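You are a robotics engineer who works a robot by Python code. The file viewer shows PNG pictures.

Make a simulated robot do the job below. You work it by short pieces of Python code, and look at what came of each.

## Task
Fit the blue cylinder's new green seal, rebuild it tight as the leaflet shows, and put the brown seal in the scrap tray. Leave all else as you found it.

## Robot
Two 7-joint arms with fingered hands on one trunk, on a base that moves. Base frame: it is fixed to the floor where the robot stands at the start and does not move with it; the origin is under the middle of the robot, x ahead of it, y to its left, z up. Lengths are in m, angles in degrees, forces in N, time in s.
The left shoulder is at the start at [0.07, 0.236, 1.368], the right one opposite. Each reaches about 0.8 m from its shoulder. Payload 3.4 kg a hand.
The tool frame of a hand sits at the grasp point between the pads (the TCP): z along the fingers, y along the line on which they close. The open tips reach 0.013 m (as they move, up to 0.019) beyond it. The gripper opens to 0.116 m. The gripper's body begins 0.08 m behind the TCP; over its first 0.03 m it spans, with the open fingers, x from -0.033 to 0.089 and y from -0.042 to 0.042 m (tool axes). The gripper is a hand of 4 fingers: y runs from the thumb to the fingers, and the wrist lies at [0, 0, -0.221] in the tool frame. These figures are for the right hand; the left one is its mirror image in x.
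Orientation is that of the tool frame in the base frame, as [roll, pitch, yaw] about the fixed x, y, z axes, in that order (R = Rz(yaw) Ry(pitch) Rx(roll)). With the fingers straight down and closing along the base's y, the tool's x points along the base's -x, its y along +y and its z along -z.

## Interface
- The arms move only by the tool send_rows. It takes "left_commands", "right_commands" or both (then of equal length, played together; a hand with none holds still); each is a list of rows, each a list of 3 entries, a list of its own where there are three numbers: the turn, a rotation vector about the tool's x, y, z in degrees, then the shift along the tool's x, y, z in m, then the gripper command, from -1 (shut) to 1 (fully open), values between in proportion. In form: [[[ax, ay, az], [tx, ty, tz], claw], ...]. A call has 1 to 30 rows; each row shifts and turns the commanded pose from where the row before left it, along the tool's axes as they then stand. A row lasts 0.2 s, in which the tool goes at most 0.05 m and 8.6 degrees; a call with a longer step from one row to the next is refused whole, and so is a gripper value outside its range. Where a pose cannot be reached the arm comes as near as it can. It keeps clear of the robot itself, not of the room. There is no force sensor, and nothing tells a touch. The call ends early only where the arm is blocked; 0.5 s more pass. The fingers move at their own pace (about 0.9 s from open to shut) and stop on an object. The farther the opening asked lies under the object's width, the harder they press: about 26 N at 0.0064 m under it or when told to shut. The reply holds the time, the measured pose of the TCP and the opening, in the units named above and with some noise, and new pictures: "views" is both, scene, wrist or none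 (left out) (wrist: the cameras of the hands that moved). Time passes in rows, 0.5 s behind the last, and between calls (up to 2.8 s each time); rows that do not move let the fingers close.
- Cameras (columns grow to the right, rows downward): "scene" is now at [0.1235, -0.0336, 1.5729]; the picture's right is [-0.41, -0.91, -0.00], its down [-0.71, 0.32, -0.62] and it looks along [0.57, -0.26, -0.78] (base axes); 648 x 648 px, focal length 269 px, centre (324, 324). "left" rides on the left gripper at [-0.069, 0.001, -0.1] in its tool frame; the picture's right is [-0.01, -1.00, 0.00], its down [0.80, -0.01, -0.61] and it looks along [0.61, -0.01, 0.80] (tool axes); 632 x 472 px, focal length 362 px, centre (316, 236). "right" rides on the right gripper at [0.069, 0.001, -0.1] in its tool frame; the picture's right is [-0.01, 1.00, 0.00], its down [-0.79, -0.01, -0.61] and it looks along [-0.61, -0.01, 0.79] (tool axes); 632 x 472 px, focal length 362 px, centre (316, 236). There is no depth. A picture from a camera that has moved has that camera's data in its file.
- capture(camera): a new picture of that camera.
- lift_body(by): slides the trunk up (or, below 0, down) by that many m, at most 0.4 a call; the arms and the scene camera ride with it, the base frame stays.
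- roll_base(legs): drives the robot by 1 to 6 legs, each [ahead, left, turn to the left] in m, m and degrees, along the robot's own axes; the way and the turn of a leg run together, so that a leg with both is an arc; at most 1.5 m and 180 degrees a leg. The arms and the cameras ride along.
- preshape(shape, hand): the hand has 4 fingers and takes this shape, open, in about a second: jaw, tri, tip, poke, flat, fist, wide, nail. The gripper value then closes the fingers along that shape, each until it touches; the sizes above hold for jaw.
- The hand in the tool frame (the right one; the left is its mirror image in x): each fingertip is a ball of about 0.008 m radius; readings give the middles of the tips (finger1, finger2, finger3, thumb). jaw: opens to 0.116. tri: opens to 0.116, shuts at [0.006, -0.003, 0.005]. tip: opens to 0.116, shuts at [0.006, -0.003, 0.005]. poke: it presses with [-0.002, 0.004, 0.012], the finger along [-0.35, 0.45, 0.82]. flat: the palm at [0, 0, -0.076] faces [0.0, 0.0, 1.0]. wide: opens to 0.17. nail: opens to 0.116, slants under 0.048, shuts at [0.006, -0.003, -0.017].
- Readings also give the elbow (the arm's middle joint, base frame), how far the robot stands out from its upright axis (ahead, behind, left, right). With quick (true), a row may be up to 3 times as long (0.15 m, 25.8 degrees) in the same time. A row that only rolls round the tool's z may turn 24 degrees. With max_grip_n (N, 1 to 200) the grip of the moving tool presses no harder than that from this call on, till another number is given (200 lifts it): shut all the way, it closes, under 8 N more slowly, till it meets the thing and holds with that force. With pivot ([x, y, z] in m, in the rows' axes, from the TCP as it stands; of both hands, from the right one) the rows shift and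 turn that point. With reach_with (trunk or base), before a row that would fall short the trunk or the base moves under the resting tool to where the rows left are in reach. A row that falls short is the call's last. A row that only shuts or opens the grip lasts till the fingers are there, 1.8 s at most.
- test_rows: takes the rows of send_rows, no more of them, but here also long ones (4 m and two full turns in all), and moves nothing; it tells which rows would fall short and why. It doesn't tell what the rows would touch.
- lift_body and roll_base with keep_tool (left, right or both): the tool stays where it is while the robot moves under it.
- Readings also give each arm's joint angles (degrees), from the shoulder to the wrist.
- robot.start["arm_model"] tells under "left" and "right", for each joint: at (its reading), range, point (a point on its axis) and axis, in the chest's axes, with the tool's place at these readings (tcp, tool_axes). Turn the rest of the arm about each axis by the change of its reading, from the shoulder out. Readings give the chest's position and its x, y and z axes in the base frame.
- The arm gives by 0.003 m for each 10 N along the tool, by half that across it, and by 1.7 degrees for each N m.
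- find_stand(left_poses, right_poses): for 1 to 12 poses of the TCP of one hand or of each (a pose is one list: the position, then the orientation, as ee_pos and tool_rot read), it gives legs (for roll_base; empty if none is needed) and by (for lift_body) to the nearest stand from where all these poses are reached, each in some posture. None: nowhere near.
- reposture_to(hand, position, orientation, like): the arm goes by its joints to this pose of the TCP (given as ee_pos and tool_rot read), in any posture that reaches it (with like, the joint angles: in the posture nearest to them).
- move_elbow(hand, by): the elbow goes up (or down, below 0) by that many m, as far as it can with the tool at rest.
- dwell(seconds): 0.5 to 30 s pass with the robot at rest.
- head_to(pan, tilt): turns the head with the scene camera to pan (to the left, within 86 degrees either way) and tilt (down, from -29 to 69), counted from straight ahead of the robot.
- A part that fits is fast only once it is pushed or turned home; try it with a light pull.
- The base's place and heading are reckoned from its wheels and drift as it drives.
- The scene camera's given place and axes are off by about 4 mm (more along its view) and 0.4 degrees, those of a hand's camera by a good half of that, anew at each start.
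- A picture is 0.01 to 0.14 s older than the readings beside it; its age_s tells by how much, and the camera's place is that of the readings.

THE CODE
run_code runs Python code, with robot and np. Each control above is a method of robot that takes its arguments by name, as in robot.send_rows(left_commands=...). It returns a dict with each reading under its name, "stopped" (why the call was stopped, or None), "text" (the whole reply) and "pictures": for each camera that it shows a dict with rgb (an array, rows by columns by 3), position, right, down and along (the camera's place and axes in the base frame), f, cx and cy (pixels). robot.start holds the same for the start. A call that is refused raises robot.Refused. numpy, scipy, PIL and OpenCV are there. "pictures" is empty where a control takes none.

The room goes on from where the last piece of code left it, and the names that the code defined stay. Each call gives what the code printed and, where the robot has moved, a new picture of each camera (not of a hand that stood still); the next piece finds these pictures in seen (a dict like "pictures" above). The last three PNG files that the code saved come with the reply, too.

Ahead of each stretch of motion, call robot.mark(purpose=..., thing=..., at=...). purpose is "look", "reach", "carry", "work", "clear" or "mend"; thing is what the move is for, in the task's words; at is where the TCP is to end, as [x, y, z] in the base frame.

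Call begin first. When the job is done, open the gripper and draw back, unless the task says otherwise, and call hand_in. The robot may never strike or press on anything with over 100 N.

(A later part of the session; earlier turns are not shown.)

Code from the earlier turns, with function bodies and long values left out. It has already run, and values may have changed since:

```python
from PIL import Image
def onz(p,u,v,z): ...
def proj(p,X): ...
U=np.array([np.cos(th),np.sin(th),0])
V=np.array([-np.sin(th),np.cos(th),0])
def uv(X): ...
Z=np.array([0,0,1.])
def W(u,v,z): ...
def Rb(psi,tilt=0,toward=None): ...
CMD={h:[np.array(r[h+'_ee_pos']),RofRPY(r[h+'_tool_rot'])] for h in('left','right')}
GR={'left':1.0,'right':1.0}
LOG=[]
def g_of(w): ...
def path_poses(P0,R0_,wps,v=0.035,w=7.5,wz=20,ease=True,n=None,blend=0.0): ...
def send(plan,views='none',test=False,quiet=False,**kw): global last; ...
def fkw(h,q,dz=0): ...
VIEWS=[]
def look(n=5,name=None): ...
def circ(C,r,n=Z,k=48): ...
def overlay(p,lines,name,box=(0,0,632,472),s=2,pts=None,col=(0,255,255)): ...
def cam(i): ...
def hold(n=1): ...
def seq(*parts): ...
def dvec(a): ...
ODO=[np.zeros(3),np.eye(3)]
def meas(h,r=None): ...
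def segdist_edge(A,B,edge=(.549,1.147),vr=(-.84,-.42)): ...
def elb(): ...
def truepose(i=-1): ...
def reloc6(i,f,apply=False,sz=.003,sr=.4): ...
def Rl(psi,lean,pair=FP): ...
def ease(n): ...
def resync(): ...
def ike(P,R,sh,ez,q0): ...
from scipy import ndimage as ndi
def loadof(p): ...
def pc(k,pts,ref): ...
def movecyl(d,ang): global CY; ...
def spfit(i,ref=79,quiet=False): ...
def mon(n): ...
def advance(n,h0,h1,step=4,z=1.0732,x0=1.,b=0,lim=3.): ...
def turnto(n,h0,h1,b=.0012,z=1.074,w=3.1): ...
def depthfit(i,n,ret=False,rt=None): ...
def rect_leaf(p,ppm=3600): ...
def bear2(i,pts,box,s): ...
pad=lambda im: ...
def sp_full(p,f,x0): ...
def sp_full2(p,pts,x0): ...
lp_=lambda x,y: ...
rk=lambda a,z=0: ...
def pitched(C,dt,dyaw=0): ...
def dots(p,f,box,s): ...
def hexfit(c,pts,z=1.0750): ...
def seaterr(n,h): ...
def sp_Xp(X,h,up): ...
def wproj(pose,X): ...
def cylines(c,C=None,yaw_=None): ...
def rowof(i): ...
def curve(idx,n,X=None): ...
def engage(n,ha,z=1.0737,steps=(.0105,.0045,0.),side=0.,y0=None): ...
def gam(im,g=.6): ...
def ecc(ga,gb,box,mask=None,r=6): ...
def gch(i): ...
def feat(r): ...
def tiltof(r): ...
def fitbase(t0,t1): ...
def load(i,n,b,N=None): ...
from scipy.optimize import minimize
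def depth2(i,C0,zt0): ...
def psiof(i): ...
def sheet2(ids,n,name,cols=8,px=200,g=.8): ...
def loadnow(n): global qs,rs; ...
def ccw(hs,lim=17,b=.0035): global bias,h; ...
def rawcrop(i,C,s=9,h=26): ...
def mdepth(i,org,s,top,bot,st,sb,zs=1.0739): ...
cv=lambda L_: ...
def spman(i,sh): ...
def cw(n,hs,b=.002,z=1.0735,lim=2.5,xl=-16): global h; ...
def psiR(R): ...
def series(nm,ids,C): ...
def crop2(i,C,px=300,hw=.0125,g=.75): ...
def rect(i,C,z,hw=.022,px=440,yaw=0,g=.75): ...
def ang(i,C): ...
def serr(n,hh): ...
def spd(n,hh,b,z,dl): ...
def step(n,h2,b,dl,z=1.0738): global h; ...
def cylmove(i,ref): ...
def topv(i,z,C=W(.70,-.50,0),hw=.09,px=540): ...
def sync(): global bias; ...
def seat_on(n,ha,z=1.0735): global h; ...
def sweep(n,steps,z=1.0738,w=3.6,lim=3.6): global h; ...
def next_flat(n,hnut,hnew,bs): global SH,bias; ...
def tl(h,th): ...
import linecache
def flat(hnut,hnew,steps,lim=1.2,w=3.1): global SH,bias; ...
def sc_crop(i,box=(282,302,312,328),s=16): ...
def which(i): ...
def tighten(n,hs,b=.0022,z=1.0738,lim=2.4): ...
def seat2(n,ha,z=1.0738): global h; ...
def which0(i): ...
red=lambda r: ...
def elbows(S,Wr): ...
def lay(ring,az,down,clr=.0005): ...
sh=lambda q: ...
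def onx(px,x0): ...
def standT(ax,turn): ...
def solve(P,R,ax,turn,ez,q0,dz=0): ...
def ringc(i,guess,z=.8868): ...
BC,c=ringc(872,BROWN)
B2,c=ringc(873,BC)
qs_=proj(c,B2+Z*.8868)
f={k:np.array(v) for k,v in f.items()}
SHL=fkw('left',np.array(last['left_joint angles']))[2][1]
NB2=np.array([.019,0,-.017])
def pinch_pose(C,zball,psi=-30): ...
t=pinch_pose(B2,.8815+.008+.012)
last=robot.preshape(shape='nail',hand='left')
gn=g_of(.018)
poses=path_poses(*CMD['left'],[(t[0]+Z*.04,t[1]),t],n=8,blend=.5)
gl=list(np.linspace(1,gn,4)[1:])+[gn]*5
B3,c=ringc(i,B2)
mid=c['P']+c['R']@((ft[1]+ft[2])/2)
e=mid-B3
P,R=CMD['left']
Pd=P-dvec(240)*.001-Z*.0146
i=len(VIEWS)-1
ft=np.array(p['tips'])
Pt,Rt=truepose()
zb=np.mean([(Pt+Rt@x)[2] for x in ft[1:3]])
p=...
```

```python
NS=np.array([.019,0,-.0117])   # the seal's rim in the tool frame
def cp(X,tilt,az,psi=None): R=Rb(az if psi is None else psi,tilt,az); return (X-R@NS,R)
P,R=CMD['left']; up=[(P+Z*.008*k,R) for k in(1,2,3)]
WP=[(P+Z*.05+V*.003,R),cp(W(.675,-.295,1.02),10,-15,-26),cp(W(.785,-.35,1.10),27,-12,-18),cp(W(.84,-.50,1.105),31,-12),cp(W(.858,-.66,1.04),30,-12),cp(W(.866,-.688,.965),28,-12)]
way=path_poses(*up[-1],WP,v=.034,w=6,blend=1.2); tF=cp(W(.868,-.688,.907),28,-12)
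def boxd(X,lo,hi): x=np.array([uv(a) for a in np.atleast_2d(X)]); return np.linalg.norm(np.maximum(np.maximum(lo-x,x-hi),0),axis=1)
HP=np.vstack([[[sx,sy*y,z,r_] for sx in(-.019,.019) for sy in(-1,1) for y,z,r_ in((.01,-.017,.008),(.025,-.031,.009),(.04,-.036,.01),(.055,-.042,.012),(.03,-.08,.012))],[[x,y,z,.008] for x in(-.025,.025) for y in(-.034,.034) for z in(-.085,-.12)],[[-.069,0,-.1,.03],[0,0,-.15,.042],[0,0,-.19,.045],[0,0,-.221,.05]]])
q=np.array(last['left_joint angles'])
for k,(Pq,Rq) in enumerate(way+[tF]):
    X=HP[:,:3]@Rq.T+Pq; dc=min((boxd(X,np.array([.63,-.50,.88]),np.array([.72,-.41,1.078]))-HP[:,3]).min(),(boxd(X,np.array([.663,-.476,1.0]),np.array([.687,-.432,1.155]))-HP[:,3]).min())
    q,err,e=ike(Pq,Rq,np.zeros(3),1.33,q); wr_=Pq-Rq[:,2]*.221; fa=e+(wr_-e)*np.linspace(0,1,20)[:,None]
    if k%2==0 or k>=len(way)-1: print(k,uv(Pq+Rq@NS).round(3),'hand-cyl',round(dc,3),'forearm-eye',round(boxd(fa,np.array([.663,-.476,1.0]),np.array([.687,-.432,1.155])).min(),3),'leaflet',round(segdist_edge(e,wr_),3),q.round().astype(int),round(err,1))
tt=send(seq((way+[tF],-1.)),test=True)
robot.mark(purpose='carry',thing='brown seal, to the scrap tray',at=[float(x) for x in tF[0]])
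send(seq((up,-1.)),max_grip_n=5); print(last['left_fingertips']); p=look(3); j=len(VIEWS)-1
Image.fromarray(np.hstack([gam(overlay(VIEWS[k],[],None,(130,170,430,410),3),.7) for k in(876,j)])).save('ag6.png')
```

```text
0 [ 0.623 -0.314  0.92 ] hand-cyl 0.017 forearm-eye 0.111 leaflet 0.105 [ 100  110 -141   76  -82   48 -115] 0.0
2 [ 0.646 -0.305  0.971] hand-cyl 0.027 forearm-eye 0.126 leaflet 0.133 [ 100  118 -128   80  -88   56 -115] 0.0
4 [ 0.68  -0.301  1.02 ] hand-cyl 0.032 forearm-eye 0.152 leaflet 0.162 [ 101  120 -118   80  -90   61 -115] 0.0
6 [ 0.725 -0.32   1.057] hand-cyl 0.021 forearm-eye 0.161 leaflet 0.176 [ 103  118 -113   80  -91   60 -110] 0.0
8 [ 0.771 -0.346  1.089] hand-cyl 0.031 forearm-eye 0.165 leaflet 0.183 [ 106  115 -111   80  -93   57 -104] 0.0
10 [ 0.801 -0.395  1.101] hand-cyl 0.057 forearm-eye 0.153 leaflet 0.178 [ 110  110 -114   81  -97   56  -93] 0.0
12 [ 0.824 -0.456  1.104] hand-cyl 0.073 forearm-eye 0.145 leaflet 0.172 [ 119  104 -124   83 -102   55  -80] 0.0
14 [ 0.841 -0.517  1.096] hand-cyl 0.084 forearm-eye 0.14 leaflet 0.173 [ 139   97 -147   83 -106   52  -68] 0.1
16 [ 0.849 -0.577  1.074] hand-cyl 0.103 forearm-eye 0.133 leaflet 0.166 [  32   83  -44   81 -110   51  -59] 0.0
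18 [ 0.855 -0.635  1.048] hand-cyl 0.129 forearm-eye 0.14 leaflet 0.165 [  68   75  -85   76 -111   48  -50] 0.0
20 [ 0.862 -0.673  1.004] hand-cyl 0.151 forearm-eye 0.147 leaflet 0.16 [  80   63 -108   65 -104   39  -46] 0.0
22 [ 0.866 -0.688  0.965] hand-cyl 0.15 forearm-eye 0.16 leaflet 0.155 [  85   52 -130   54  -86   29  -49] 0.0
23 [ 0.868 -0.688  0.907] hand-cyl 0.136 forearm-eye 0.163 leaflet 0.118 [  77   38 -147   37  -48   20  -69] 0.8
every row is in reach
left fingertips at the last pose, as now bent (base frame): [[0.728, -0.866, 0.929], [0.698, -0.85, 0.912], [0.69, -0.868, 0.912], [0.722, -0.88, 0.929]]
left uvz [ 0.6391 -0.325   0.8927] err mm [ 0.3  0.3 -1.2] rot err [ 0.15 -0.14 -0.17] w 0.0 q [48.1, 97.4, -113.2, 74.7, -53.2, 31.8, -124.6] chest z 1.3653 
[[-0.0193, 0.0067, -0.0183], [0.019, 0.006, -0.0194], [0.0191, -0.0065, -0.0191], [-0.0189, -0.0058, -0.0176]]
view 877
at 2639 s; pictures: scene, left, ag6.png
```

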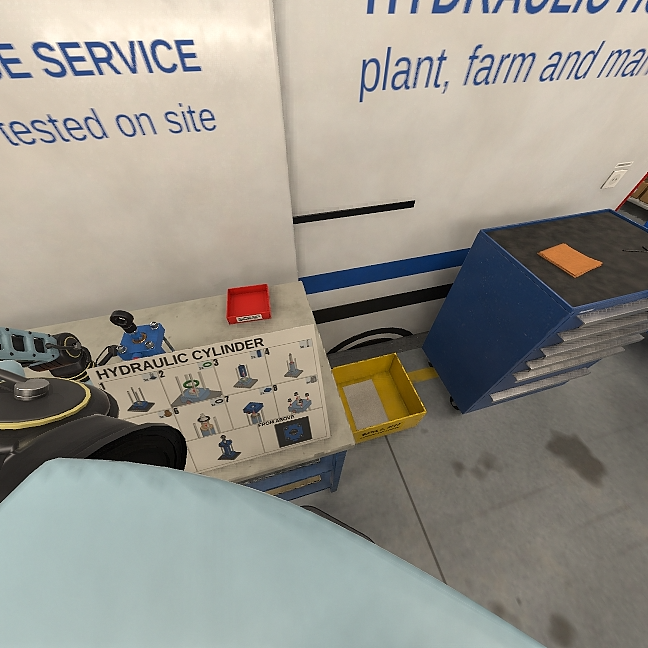

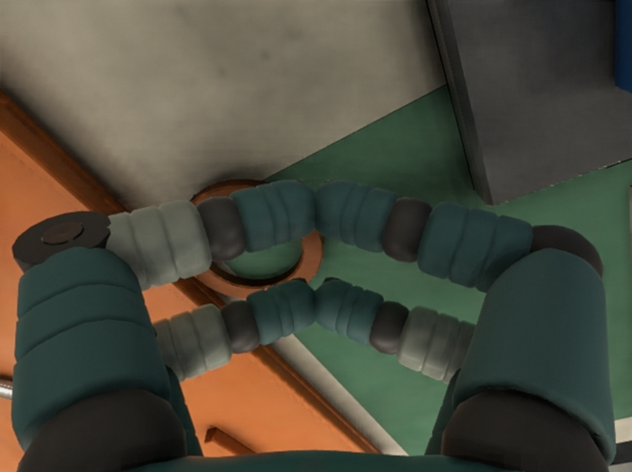

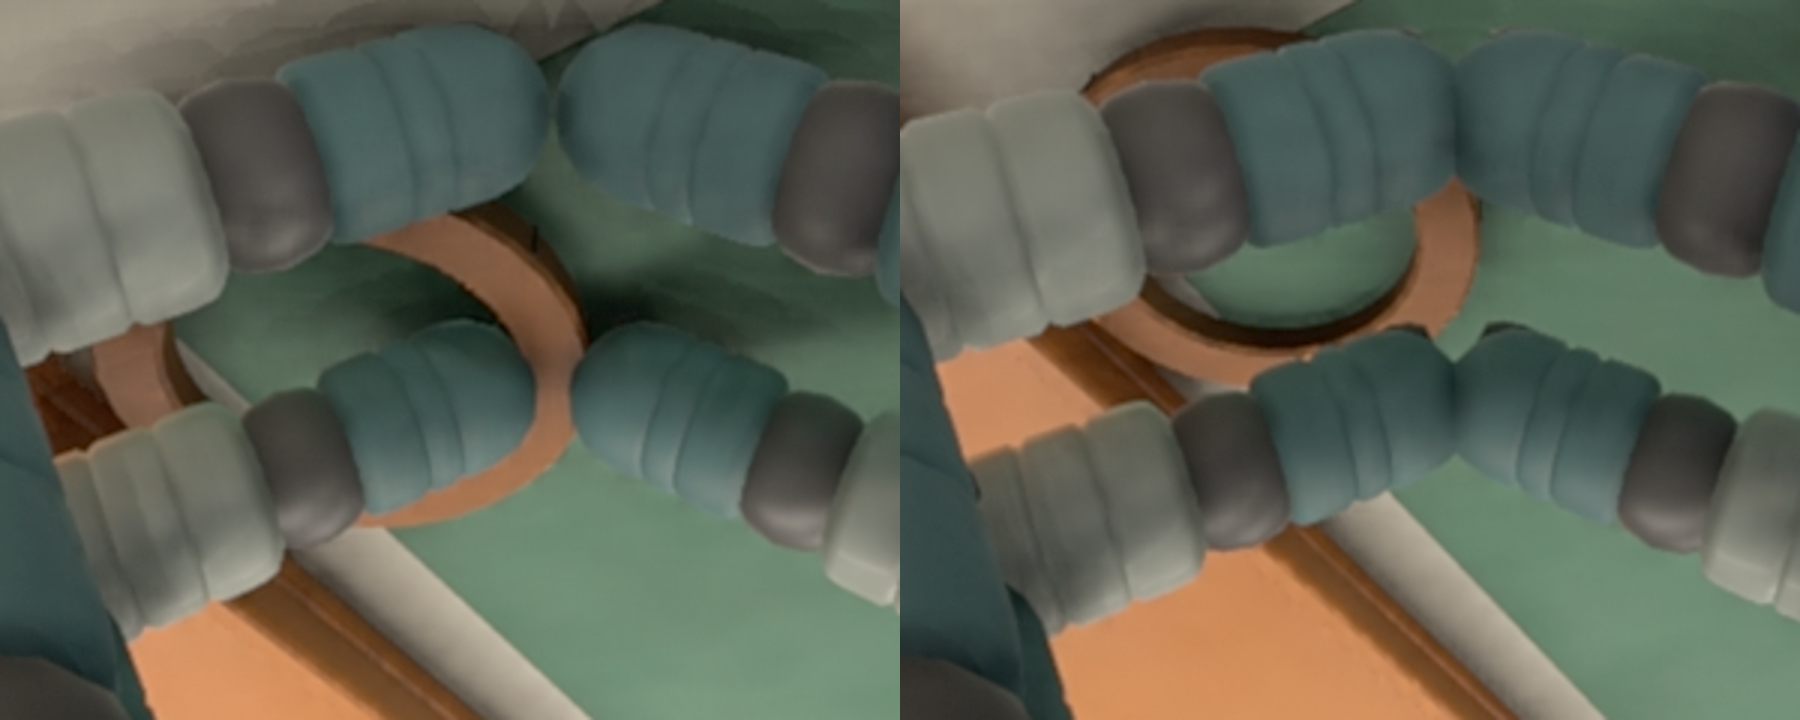

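```python
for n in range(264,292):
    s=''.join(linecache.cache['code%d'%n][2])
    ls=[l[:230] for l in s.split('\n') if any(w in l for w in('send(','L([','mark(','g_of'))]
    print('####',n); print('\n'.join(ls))
t0=rowof(240)['time_s']; t1=rowof(268)['time_s']
for _,r in LOG:
    if 'left_fingertips' in r and t0<=r['time_s']<=t1 and r['left_grip_width']<.08: print(r['time_s'],r['left_grip_width'],(np.array(r['left_fingertips'])[:,1]*1000).round(1),round(r['left_ee_pos'][2],3))
```

```text
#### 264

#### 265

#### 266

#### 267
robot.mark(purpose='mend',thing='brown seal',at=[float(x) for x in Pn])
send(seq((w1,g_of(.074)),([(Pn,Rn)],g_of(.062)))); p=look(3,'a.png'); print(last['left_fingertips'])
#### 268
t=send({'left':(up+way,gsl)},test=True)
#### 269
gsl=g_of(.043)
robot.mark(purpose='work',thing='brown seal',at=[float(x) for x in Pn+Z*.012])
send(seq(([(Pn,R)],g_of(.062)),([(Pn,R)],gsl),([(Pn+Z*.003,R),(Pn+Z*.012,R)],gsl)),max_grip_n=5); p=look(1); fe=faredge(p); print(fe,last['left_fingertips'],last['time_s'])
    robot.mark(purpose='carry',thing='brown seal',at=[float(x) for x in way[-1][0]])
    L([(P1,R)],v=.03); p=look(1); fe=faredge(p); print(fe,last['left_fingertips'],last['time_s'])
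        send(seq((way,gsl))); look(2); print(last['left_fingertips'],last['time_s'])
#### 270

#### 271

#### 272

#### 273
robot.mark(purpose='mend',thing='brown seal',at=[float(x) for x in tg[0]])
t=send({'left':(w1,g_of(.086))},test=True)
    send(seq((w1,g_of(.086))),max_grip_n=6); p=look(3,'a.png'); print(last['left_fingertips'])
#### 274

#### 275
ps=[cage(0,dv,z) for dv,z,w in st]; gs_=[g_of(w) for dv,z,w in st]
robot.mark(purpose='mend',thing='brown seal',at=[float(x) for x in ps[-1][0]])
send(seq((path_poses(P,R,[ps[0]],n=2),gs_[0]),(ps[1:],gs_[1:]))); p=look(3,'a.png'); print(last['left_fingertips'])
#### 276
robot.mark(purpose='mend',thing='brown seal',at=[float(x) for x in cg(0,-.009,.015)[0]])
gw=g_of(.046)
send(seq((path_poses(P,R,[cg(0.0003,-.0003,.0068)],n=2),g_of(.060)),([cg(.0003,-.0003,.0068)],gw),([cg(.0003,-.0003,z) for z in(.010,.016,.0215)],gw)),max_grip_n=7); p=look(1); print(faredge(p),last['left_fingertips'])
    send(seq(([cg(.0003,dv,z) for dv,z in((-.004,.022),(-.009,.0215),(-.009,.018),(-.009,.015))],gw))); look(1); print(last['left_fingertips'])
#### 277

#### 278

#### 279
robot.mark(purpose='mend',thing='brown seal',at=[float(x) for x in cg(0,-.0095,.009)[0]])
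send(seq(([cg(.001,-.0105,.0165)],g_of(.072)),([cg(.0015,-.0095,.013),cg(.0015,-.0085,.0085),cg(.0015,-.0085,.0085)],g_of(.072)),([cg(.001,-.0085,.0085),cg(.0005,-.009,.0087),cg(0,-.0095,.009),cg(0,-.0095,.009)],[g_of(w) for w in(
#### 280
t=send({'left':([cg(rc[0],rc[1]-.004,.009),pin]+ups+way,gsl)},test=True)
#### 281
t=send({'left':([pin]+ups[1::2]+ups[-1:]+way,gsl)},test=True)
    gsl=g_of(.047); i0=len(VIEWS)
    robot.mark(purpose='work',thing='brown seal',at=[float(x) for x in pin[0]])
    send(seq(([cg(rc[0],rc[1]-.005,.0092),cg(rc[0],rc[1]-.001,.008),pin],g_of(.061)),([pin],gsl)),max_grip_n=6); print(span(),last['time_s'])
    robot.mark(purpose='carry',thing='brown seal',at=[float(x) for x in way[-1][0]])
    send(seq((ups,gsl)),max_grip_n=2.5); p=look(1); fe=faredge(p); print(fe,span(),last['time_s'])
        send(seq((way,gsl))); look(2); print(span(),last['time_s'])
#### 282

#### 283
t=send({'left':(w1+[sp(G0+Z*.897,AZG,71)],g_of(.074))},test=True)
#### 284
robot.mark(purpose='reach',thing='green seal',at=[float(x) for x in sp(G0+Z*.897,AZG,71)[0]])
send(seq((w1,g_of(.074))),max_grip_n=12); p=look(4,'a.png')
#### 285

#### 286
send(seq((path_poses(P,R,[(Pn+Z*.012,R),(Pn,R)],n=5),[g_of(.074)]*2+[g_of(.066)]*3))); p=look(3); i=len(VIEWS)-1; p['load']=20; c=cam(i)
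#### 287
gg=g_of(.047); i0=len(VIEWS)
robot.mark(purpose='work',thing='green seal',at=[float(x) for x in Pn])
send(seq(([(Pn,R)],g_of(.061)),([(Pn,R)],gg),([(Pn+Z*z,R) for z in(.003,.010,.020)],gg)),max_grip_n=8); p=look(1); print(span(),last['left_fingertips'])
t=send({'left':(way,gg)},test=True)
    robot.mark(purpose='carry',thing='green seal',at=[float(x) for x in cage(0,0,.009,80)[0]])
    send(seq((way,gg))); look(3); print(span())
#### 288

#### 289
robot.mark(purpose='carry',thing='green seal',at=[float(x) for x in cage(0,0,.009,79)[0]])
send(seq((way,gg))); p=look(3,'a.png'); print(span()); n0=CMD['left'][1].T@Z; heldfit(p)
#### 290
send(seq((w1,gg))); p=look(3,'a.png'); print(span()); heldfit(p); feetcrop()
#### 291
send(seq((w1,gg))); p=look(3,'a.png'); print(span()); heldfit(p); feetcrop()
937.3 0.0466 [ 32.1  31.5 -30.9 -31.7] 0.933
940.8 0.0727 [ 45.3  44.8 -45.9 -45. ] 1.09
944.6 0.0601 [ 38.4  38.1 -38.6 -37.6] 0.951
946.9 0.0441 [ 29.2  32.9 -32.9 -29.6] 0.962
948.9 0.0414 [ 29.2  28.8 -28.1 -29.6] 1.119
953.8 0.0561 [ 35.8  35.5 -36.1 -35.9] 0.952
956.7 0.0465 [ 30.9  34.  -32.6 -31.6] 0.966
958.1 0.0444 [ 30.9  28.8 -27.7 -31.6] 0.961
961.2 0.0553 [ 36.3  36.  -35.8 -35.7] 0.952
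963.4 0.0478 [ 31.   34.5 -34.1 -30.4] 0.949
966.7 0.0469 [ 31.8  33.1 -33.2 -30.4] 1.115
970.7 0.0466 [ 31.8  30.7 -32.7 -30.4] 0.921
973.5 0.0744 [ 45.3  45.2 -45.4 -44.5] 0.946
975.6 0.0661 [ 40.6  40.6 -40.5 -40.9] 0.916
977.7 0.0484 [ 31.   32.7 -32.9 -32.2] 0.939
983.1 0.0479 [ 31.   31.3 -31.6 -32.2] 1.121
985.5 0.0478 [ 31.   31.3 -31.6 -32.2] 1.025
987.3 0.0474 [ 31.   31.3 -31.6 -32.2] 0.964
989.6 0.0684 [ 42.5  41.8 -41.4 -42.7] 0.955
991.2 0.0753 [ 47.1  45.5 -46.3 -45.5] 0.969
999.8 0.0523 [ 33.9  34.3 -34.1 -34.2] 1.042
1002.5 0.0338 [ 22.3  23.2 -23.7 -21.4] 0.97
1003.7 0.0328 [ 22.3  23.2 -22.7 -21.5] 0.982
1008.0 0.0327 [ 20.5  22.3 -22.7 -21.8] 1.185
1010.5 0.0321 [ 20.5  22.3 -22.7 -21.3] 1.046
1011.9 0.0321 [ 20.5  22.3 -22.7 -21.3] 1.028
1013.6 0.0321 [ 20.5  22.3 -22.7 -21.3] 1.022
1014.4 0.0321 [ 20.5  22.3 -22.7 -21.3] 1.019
at 2639 s; pictures: none, as the robot has not moved
```

```python
B4,c=ringc(877,B3); print(uv(B4)); resync(); P,R=CMD['left']; R9=Rb(90)
robot.mark(purpose='mend',thing='brown seal, grip it round its outside',at=[float(x) for x in B4+Z*.8945])
hv_=(B4+Z*.935-V*.0015,R9); n_=7; s_=ease(n_)
poses=[(P+(hv_[0]-P)*min(1,x*1.3),Rb(-30+120*x)) for x in s_]
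# a turn about the tool's axis alone may be fast, with a shift it may not
poses=path_poses(P,R,[(P+Z*.02,Rb(-10)),hv_],w=8.4,v=.03)
tt=send(seq((poses+[(B4+Z*.8945,R9),(B4+Z*.912+V*.03,R9)],-1.)),test=True)
if 'every row' in tt['text']:
    send(seq((poses,g_of(.03))),quiet=True); last=robot.preshape(shape='jaw',hand='left'); GR['left']=1.0
    go2=g_of(.056); ps=path_poses(*CMD['left'],[(B4+Z*.913-V*.0015,R9)],n=4,ease=False)
    send({'left':(ps,[g_of(.09),g_of(.066),go2,go2])},max_grip_n=3); elb(); p=look(8); i=len(VIEWS)-1; p['load']=20; print(last['left_fingertips'])
    B5,c=ringc(i,B4); print('seal',uv(B5),'TCP',uv(c['P'])); overlay(p,[proj(c,circ(B5+Z*.8868,r_)) for r_ in(.0204,.0275)],'ag7.png',(150,60,480,300),4)
```

```text
[ 0.6367 -0.2958  0.    ]
resync [ 0.3 -0.3 -1.2] [ 0.18 -0.21 -0.2 ]
every row is in reach
left fingertips at the last pose, as now bent (base frame): [[0.559, -0.378, 0.93], [0.551, -0.415, 0.931], [0.563, -0.417, 0.931], [0.571, -0.38, 0.93]]
left uvz [ 0.6351 -0.2976  0.9134] err mm [-1.6 -0.3  0.4] rot err [-0.47  0.21  0.03] w 0.0537 q [34.8, 100.1, -103.2, 73.2, -41.9, 33.3, -15.1] chest z 1.3631 
elbow [ 0.458 -0.363  1.378] wrist [ 0.636 -0.296  1.134] forearm-leaflet 0.125
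view 878
[[-0.019, 0.0362, 0.0059], [0.0184, 0.0339, 0.0039], [0.0192, -0.0358, 0.0044], [-0.0183, -0.0343, 0.0049]]
seal [ 0.6357 -0.2952  0.    ] TCP [ 0.634  -0.2972  0.9126]
at 2645 s; pictures: scene, left, ag7.png
```

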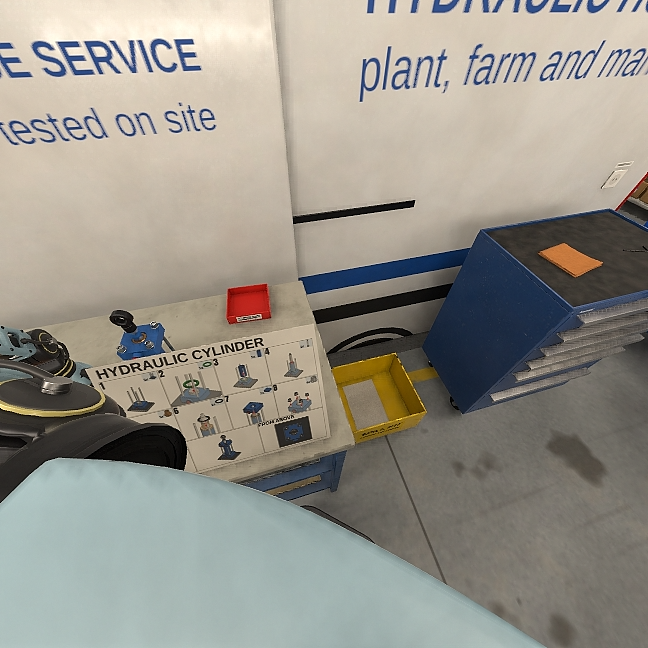

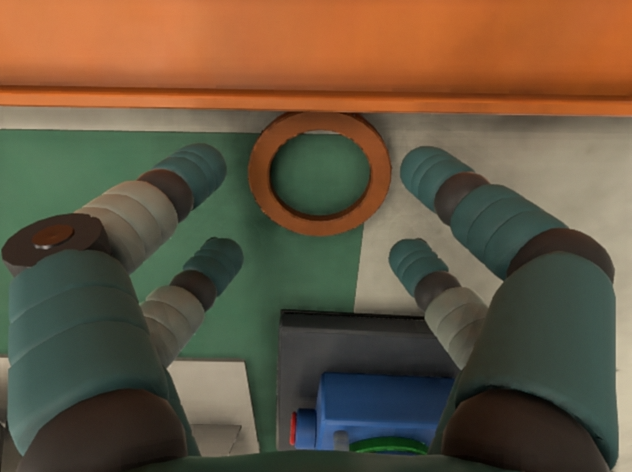

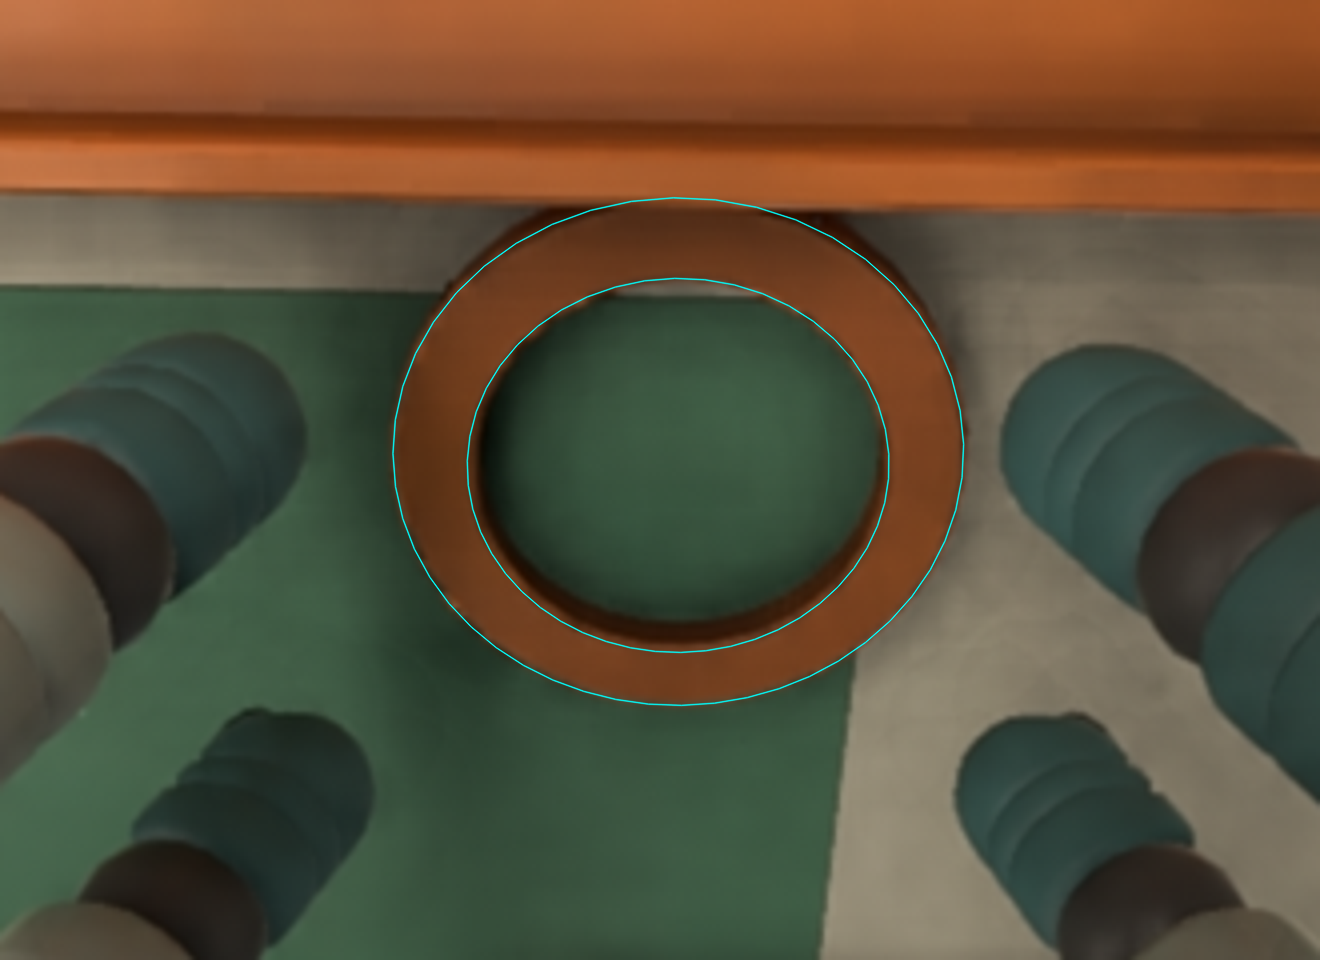

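```python
r1,r2=onz(c,315,96.8,.8945),onz(c,315,111.6,.8945); print('rim',uv(r1),uv(r2)); vr=(r1+r2)@V/2
off=CMD['left'][0]-c['P']; print(uv(off)*1000)
T=lambda u_,v_,z:(W(u_,v_,z)+off,R9); u0,v0=uv(B5)[:2]
vv=min(v0-.0008,r2@V-.019-.008-.0012); print(vv,vr)
send(seq((path_poses(*CMD['left'],[T(u0,vv,.8938)],n=3,ease=False),go2)),max_grip_n=3); Pm,Rm=meas('left'); print([uv(Pm+Rm@np.array(x)).round(4).tolist() for x in last['left_fingertips']])
if uv(Pm)[2]<.896:
    gb=g_of(.034)
    send(seq((hold(1),gb)),max_grip_n=3,quiet=True); print(last['left_fingertips'],last['left_grip_width'],last['time_s'])
    if last['left_grip_width']>.038:
        ps=[T(u0,vv,.902),T(u0,vv+.001,.913),T(u0,vv+.016,.916),T(u0,vr,.915),T(u0,vr,.911),T(u0,vr,.905),T(u0,vr,.9005)]
        send(seq((ps,gb))); print(last['left_fingertips'],last['time_s'])
p=look(4); i=len(VIEWS)-1; p['load']=20; c=cam(i); print(uv(c['P']))
overlay(p,[proj(c,circ(c['P']*[1,1,0]+Z*.8998,r_)) for r_ in(.0204,.0275)],'ag8.png',(170,100,460,330),4)
```

```text
rim [ 0.6338 -0.2611  0.8945] [ 0.6338 -0.2658  0.8945]
[ 2.6988 -0.0961  0.4184]
-0.2959735474270117 -0.2634585441157547
left uvz [ 0.6377 -0.2972  0.8952] err mm [-0.7 -1.1  1. ] rot err [-0.47  0.21  0.03] w 0.0557 q [34.8, 96.1, -105.4, 68.8, -37.7, 32.5, -18.2] chest z 1.3631 
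[[0.6015, -0.2783, 0.8892], [0.6021, -0.317, 0.8919], [0.6735, -0.3164, 0.8909], [0.6734, -0.2785, 0.8896]]
[[-0.0187, 0.0278, 0.0047], [0.0193, 0.0267, 0.0043], [0.0191, -0.0262, 0.0036], [-0.0188, -0.027, 0.0043]] 0.0389 2647.5
left uvz [ 0.6386 -0.2631  0.8997] err mm [ 0.2  0.4 -1.2] rot err [-0.27  0.16  0.03] w 0.0327 q [35.8, 94.7, -110.5, 61.3, -26.3, 35.9, -29.4] chest z 1.3631 
[[-0.0188, 0.0252, 0.0051], [0.0196, 0.0247, 0.005], [0.0189, -0.0251, 0.0043], [-0.0186, -0.0261, 0.0049]] 2649.4
view 879
[ 0.6377 -0.2625  0.8998]
at 2649 s; pictures: scene, left, ag8.png
```

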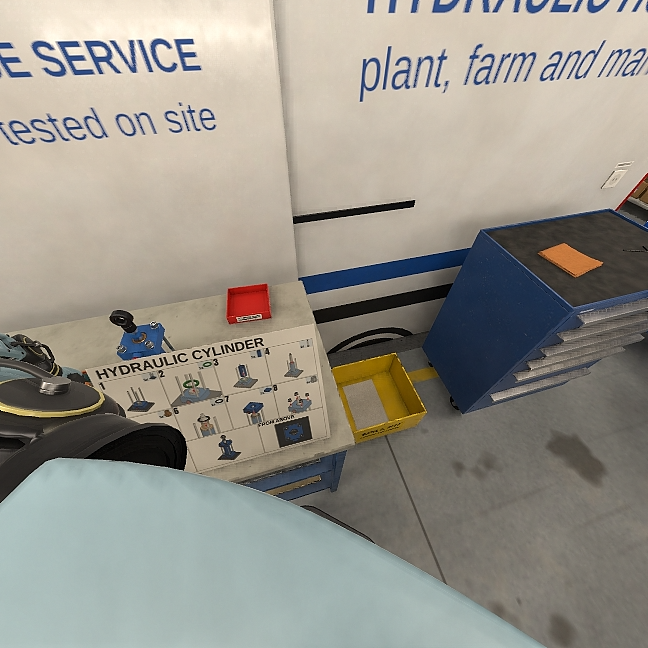

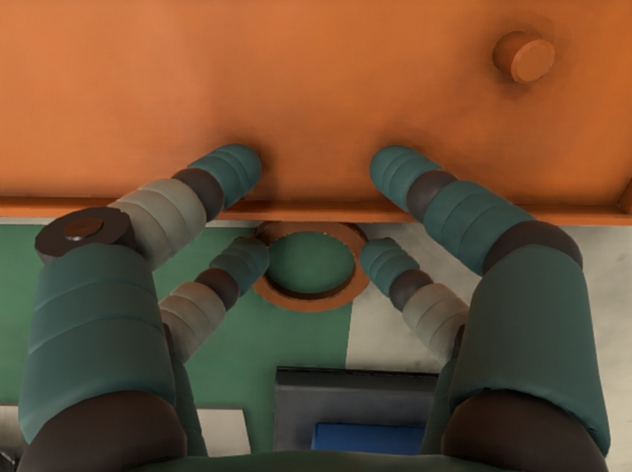

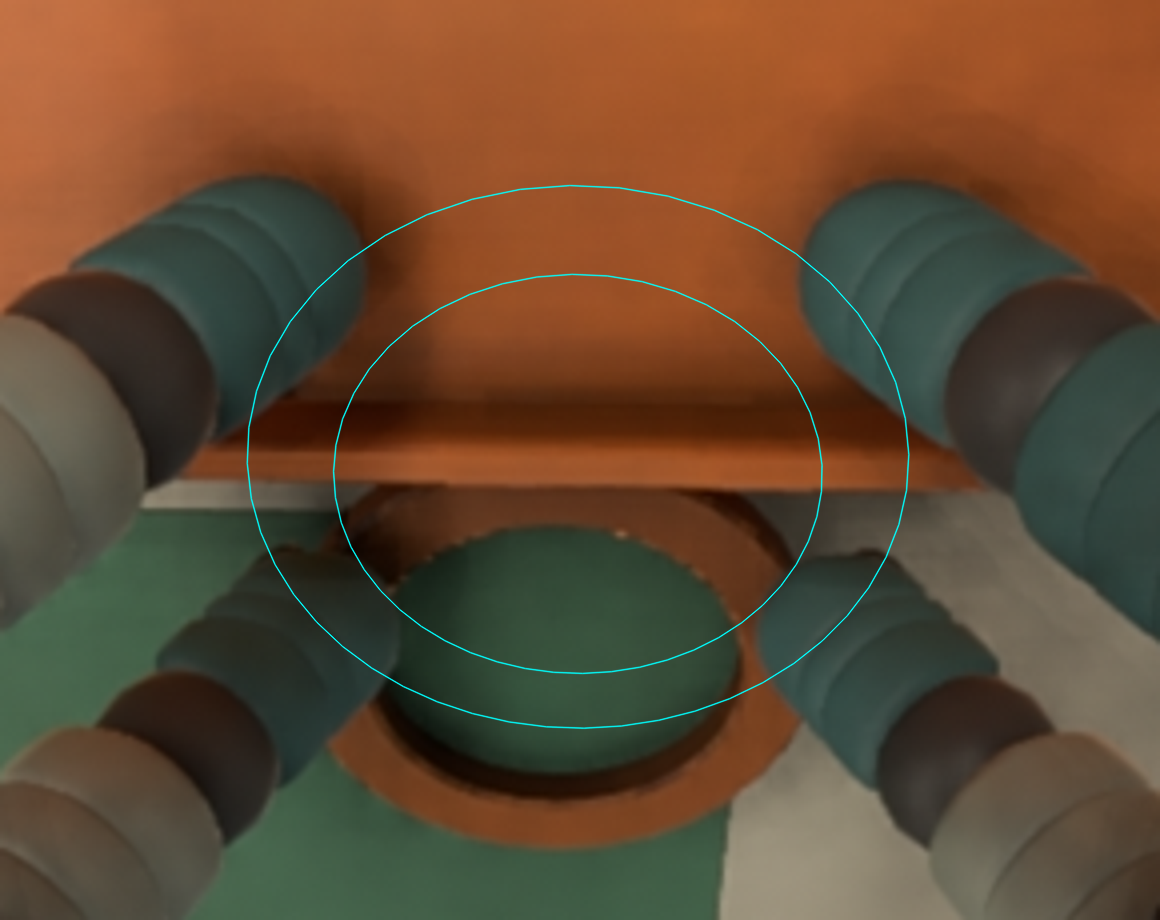

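```python
B6,c=ringc(879,B5); print(uv(B6)); resync(); P,R=CMD['left']
FB=np.array([-.019,0,.005]); R6=Rb(62)
T2=lambda X,z,o=0:(X*[1,1,0]+Z*z-R6@FB+o,R6)
robot.mark(purpose='mend',thing='brown seal, grip it across its diameter',at=[float(x) for x in T2(B6,.888)[0]])
poses=path_poses(P,R,[(P+Z*.013,R),(T2(B6,.909)[0]+V*.008,Rb(70)),T2(B6,.905)],v=.016,w=7,blend=.4); go2=g_of(.065)
print(len(poses),[round(min((Pq+Rq@np.array([sx,sy,.005]))[2] for sx in(-.019,.019) for sy in(-.04,.04)),4) for Pq,Rq in poses])
send({'left':(poses,[g_of(.04),g_of(.05)]+[go2]*len(poses))},max_grip_n=2.5) if False else send({'left':(poses,([g_of(.04),g_of(.05)]+[go2]*len(poses))[:len(poses)])},max_grip_n=2.5)
p=look(8); i=len(VIEWS)-1; p['load']=20; B7,c=ringc(i,B6); ft=np.array(p['tips']); bl=[c['P']+c['R']@x for x in ft]; print('seal',uv(B7),'balls',[uv(x).round(4).tolist() for x in bl],'mid-seal',uv((bl[0]+bl[3])/2-B7))
overlay(p,[proj(c,circ(B7+Z*.8868,r_)) for r_ in(.0204,.0275)],'ag9.png',(150,20,480,280),4)
```

```text
[ 0.6349 -0.2955  0.    ]
resync [-1.1  1.2 -1. ] [-0.2   0.23  0.12]
7 [np.float64(0.9009), np.float64(0.9077), np.float64(0.9082), np.float64(0.9086), np.float64(0.9085), np.float64(0.9064), np.float64(0.905)]
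left uvz [ 0.6259 -0.3126  0.9101] err mm [-0.1 -0.4  0.1] rot err [0.14 0.01 0.23] w 0.0658 q [40.7, 101.8, -107.1, 78.6, -51.0, 31.4, -34.8] chest z 1.3658 
view 880
seal [ 0.6355 -0.2967  0.    ] balls [[0.599, -0.2774, 0.9057], [0.5816, -0.3111, 0.9051], [0.6517, -0.3474, 0.905], [0.6699, -0.3142, 0.9061]] mid-seal [-0.001   0.0009  0.9059]
at 2651 s; pictures: scene, left, ag9.png
```

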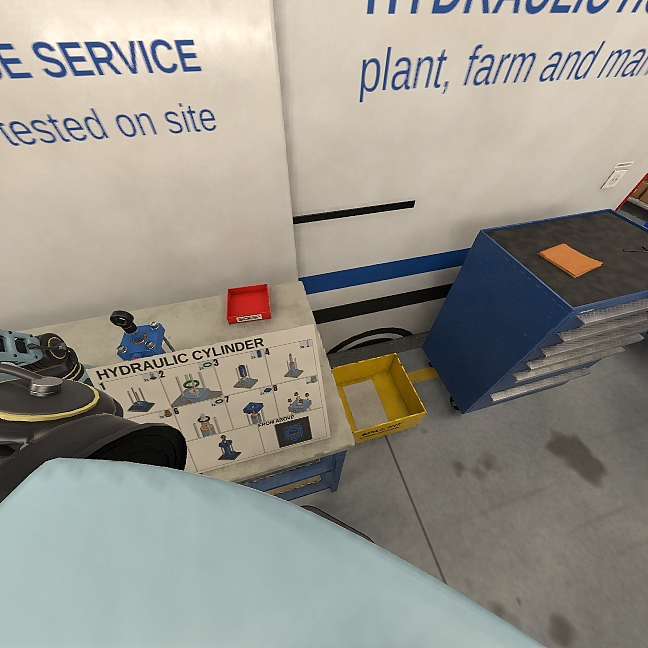

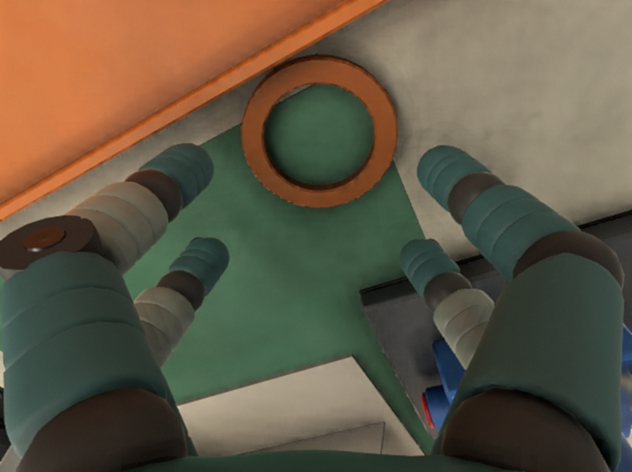

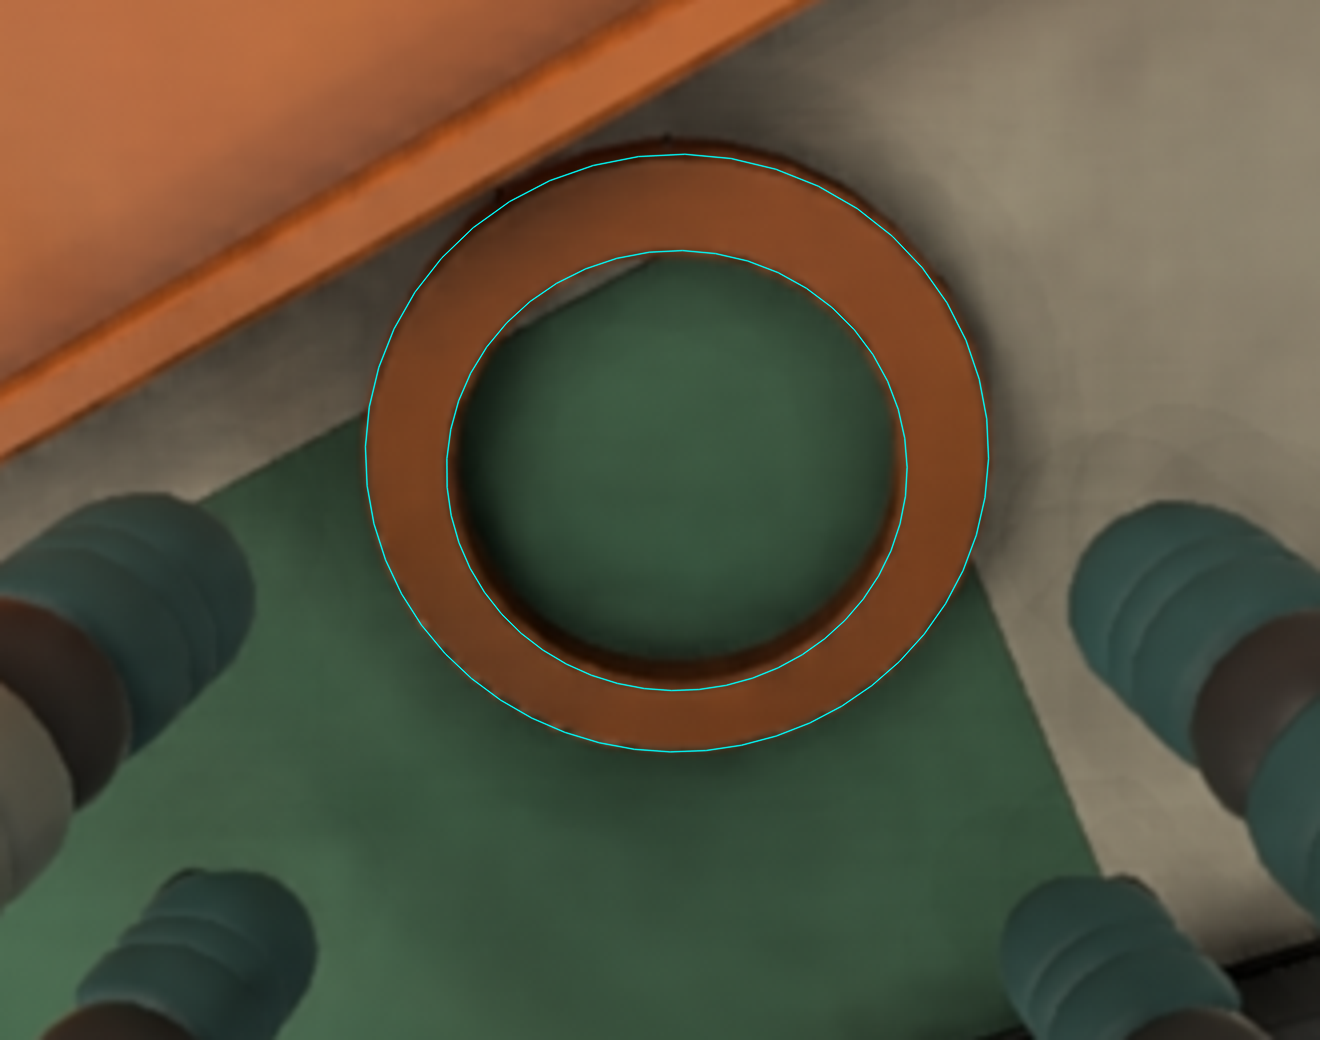

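```python
R7=Rl(62,3,FB); print(uv((R7@np.array([.038,0,0])))*1000)
if (R7@np.array([.038,0,0]))[2]<0: R7=Rl(62,-3,FB)
o_=CMD['left'][0]+CMD['left'][1]@FB-(bl[0]+bl[3])/2; print(uv(o_)*1000)
T3=lambda X,z:(X*[1,1,0]+Z*z-R7@FB+o_,R7)
send({'left':([T3(B7,.898),T3(B7,.8915),T3(B7,.8872),T3(B7,.8872)],[go2,go2,g_of(.0595),g_of(.0595)])},max_grip_n=2.5)
p=look(8); i=len(VIEWS)-1; p['load']=20; c=cam(i)
def ring3(i,g0,ro=.0275,ri=.0204):
    c=cam(i); im=np.asarray(VIEWS[i]['rgb'],float); g=ndi.gaussian_filter(im[...,0]-im[...,1],.5); an=np.radians(np.arange(0,360,4)); E=np.outer(np.cos(an),U)+np.outer(np.sin(an),V)
    smp=lambda X:ndi.map_coordinates(g,(proj(c,X)[:,::-1]-.5).T,order=1)
    def sc(x): C=W(*(np.array(x)/1e3)); return -(np.mean(np.clip(smp(C+E*(ri+.0004))-smp(C+E*(ri-.0004)),0,40))+np.mean(np.clip(smp(C+E*(ro-.0004))-smp(C+E*(ro+.0004)),0,40)))
    g_=uv(g0)*1000; x0=min(([g_[0]+a,g_[1]+b,g_[2]+z] for a in np.arange(-3,3.1,1) for b in np.arange(-4,4.1,1) for z in np.arange(-4,4.1,1)),key=sc); s=minimize(sc,x0,method='Nelder-Mead',options=dict(initial_simplex=np.vstack([x0,x0+np.eye(3)*.5]))); return W(*(s.x/1e3)),c,-s.fun
for k in (880,i):
    C,c,s=ring3(k,B7+Z*.8868); ft=np.array(VIEWS[k]['tips']); bl=[c['P']+c['R']@x for x in ft]; print(k,'ring top',uv(C),round(s,1),'balls',[uv(x).round(4).tolist() for x in bl],(ft*1000).round(1).tolist())
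overlay(p,[proj(c,circ(C,r_)) for r_ in(.0204,.0275)],'ah1.png',(170,60,460,290),4)
```

```text
[-17.8155 -33.506   -1.9888]
[ 0.3779  0.3243 -0.9056]
left uvz [ 0.6272 -0.3146  0.8949] err mm [ 0.1 -1.6  2.6] rot err [ 0.22 -0.05  0.23] w 0.0595 q [43.0, 97.3, -111.9, 72.1, -40.2, 33.2, -44.1] chest z 1.3659 
view 881
880 ring top [ 0.6354 -0.2969  0.8863] 44.3 balls [[0.599, -0.2774, 0.9057], [0.5816, -0.3111, 0.9051], [0.6517, -0.3474, 0.905], [0.6699, -0.3142, 0.9061]] [[-18.7, 39.9, 4.7], [19.2, 39.6, 5.2], [18.7, -39.4, 5.1], [-19.2, -40.0, 4.1]]
881 ring top [ 0.6358 -0.297   0.8861] 40.8 balls [[0.6018, -0.2802, 0.889], [0.5846, -0.3132, 0.8903], [0.6518, -0.349, 0.8904], [0.669, -0.3153, 0.8892]] [[-18.6, 38.1, 4.5], [18.6, 37.9, 5.1], [19.0, -38.2, 4.9], [-18.8, -37.7, 4.2]]
at 2653 s; pictures: scene, left, ah1.png
```

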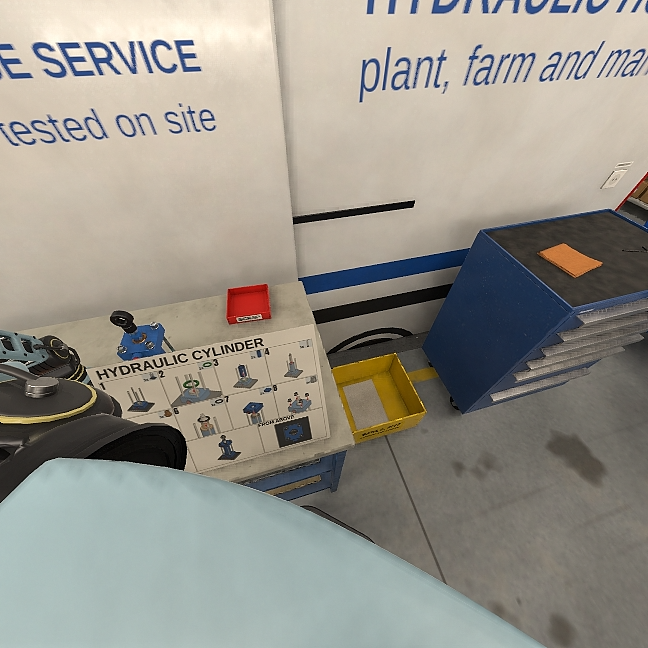

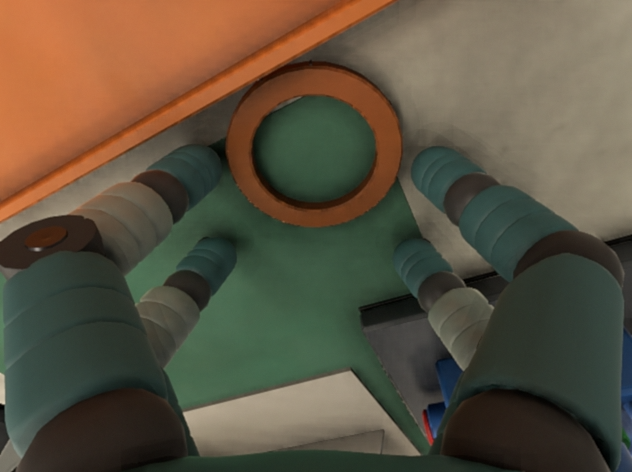

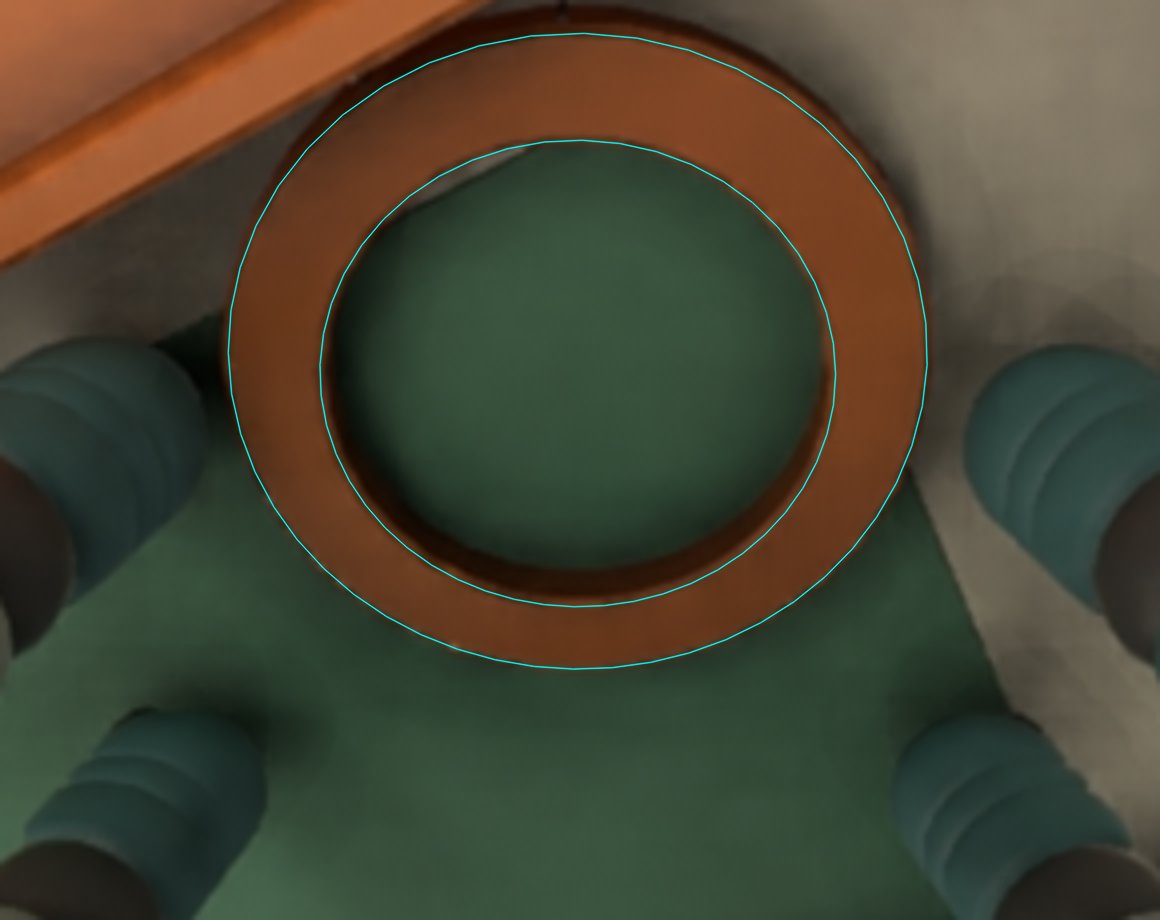

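```python
rv=[onz(c,*q,.8945)@V for q in((170,111.2),(170,126.2),(240,60),(292,60))]; print(np.round(rv,4)); vr=np.mean(rv)
gb=g_of(.047); P0=CMD['left'][0].copy(); mid=(bl[0]+bl[3])/2; dV=vr-C@V; print(dV)
send(seq((hold(1),gb)),max_grip_n=5,quiet=True); ft=np.array(last['left_fingertips']); sp_=(ft[0,1]-ft[3,1])*1000; print(sp_,(ft*1000).round(1).tolist(),last['time_s'])
if sp_>66:
    zc=(P0+R7@FB)[2]; Q=lambda dv,z:(P0+V*dv+Z*(z-zc),R7)
    ps=[Q(0,.894),Q(.001,.905),Q(dV*.5,.9105),Q(dV,.9095),Q(dV,.905),Q(dV,.899),Q(dV,.8945)]
    send(seq((ps,gb)),max_grip_n=2.5); ft=np.array(last['left_fingertips']); print((ft[0,1]-ft[3,1])*1000,last['time_s'])
p=look(4); i=len(VIEWS)-1; p['load']=20; c=cam(i); ft=np.array(p['tips']); bl=[c['P']+c['R']@x for x in ft]; print([uv(x).round(4).tolist() for x in bl])
overlay(p,[proj(c,circ((bl[0]+bl[3])/2*[1,1,0]+Z*.8998,r_)) for r_ in(.0204,.0275)],'ah2.png',(170,60,460,290),4)
```

```text
[-0.2625 -0.2657 -0.2606 -0.2664]
0.03323131433179316
65.8 [[-19.2, 32.2, 4.0], [19.7, 28.5, 3.4], [18.7, -27.5, 4.8], [-18.4, -33.6, 5.6]] 2653.4
view 882
[[0.6075, -0.2822, 0.8898], [0.5927, -0.3183, 0.8922], [0.6427, -0.3436, 0.8907], [0.6653, -0.3137, 0.8881]]
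at 2653 s; pictures: scene, left, ah2.png
```

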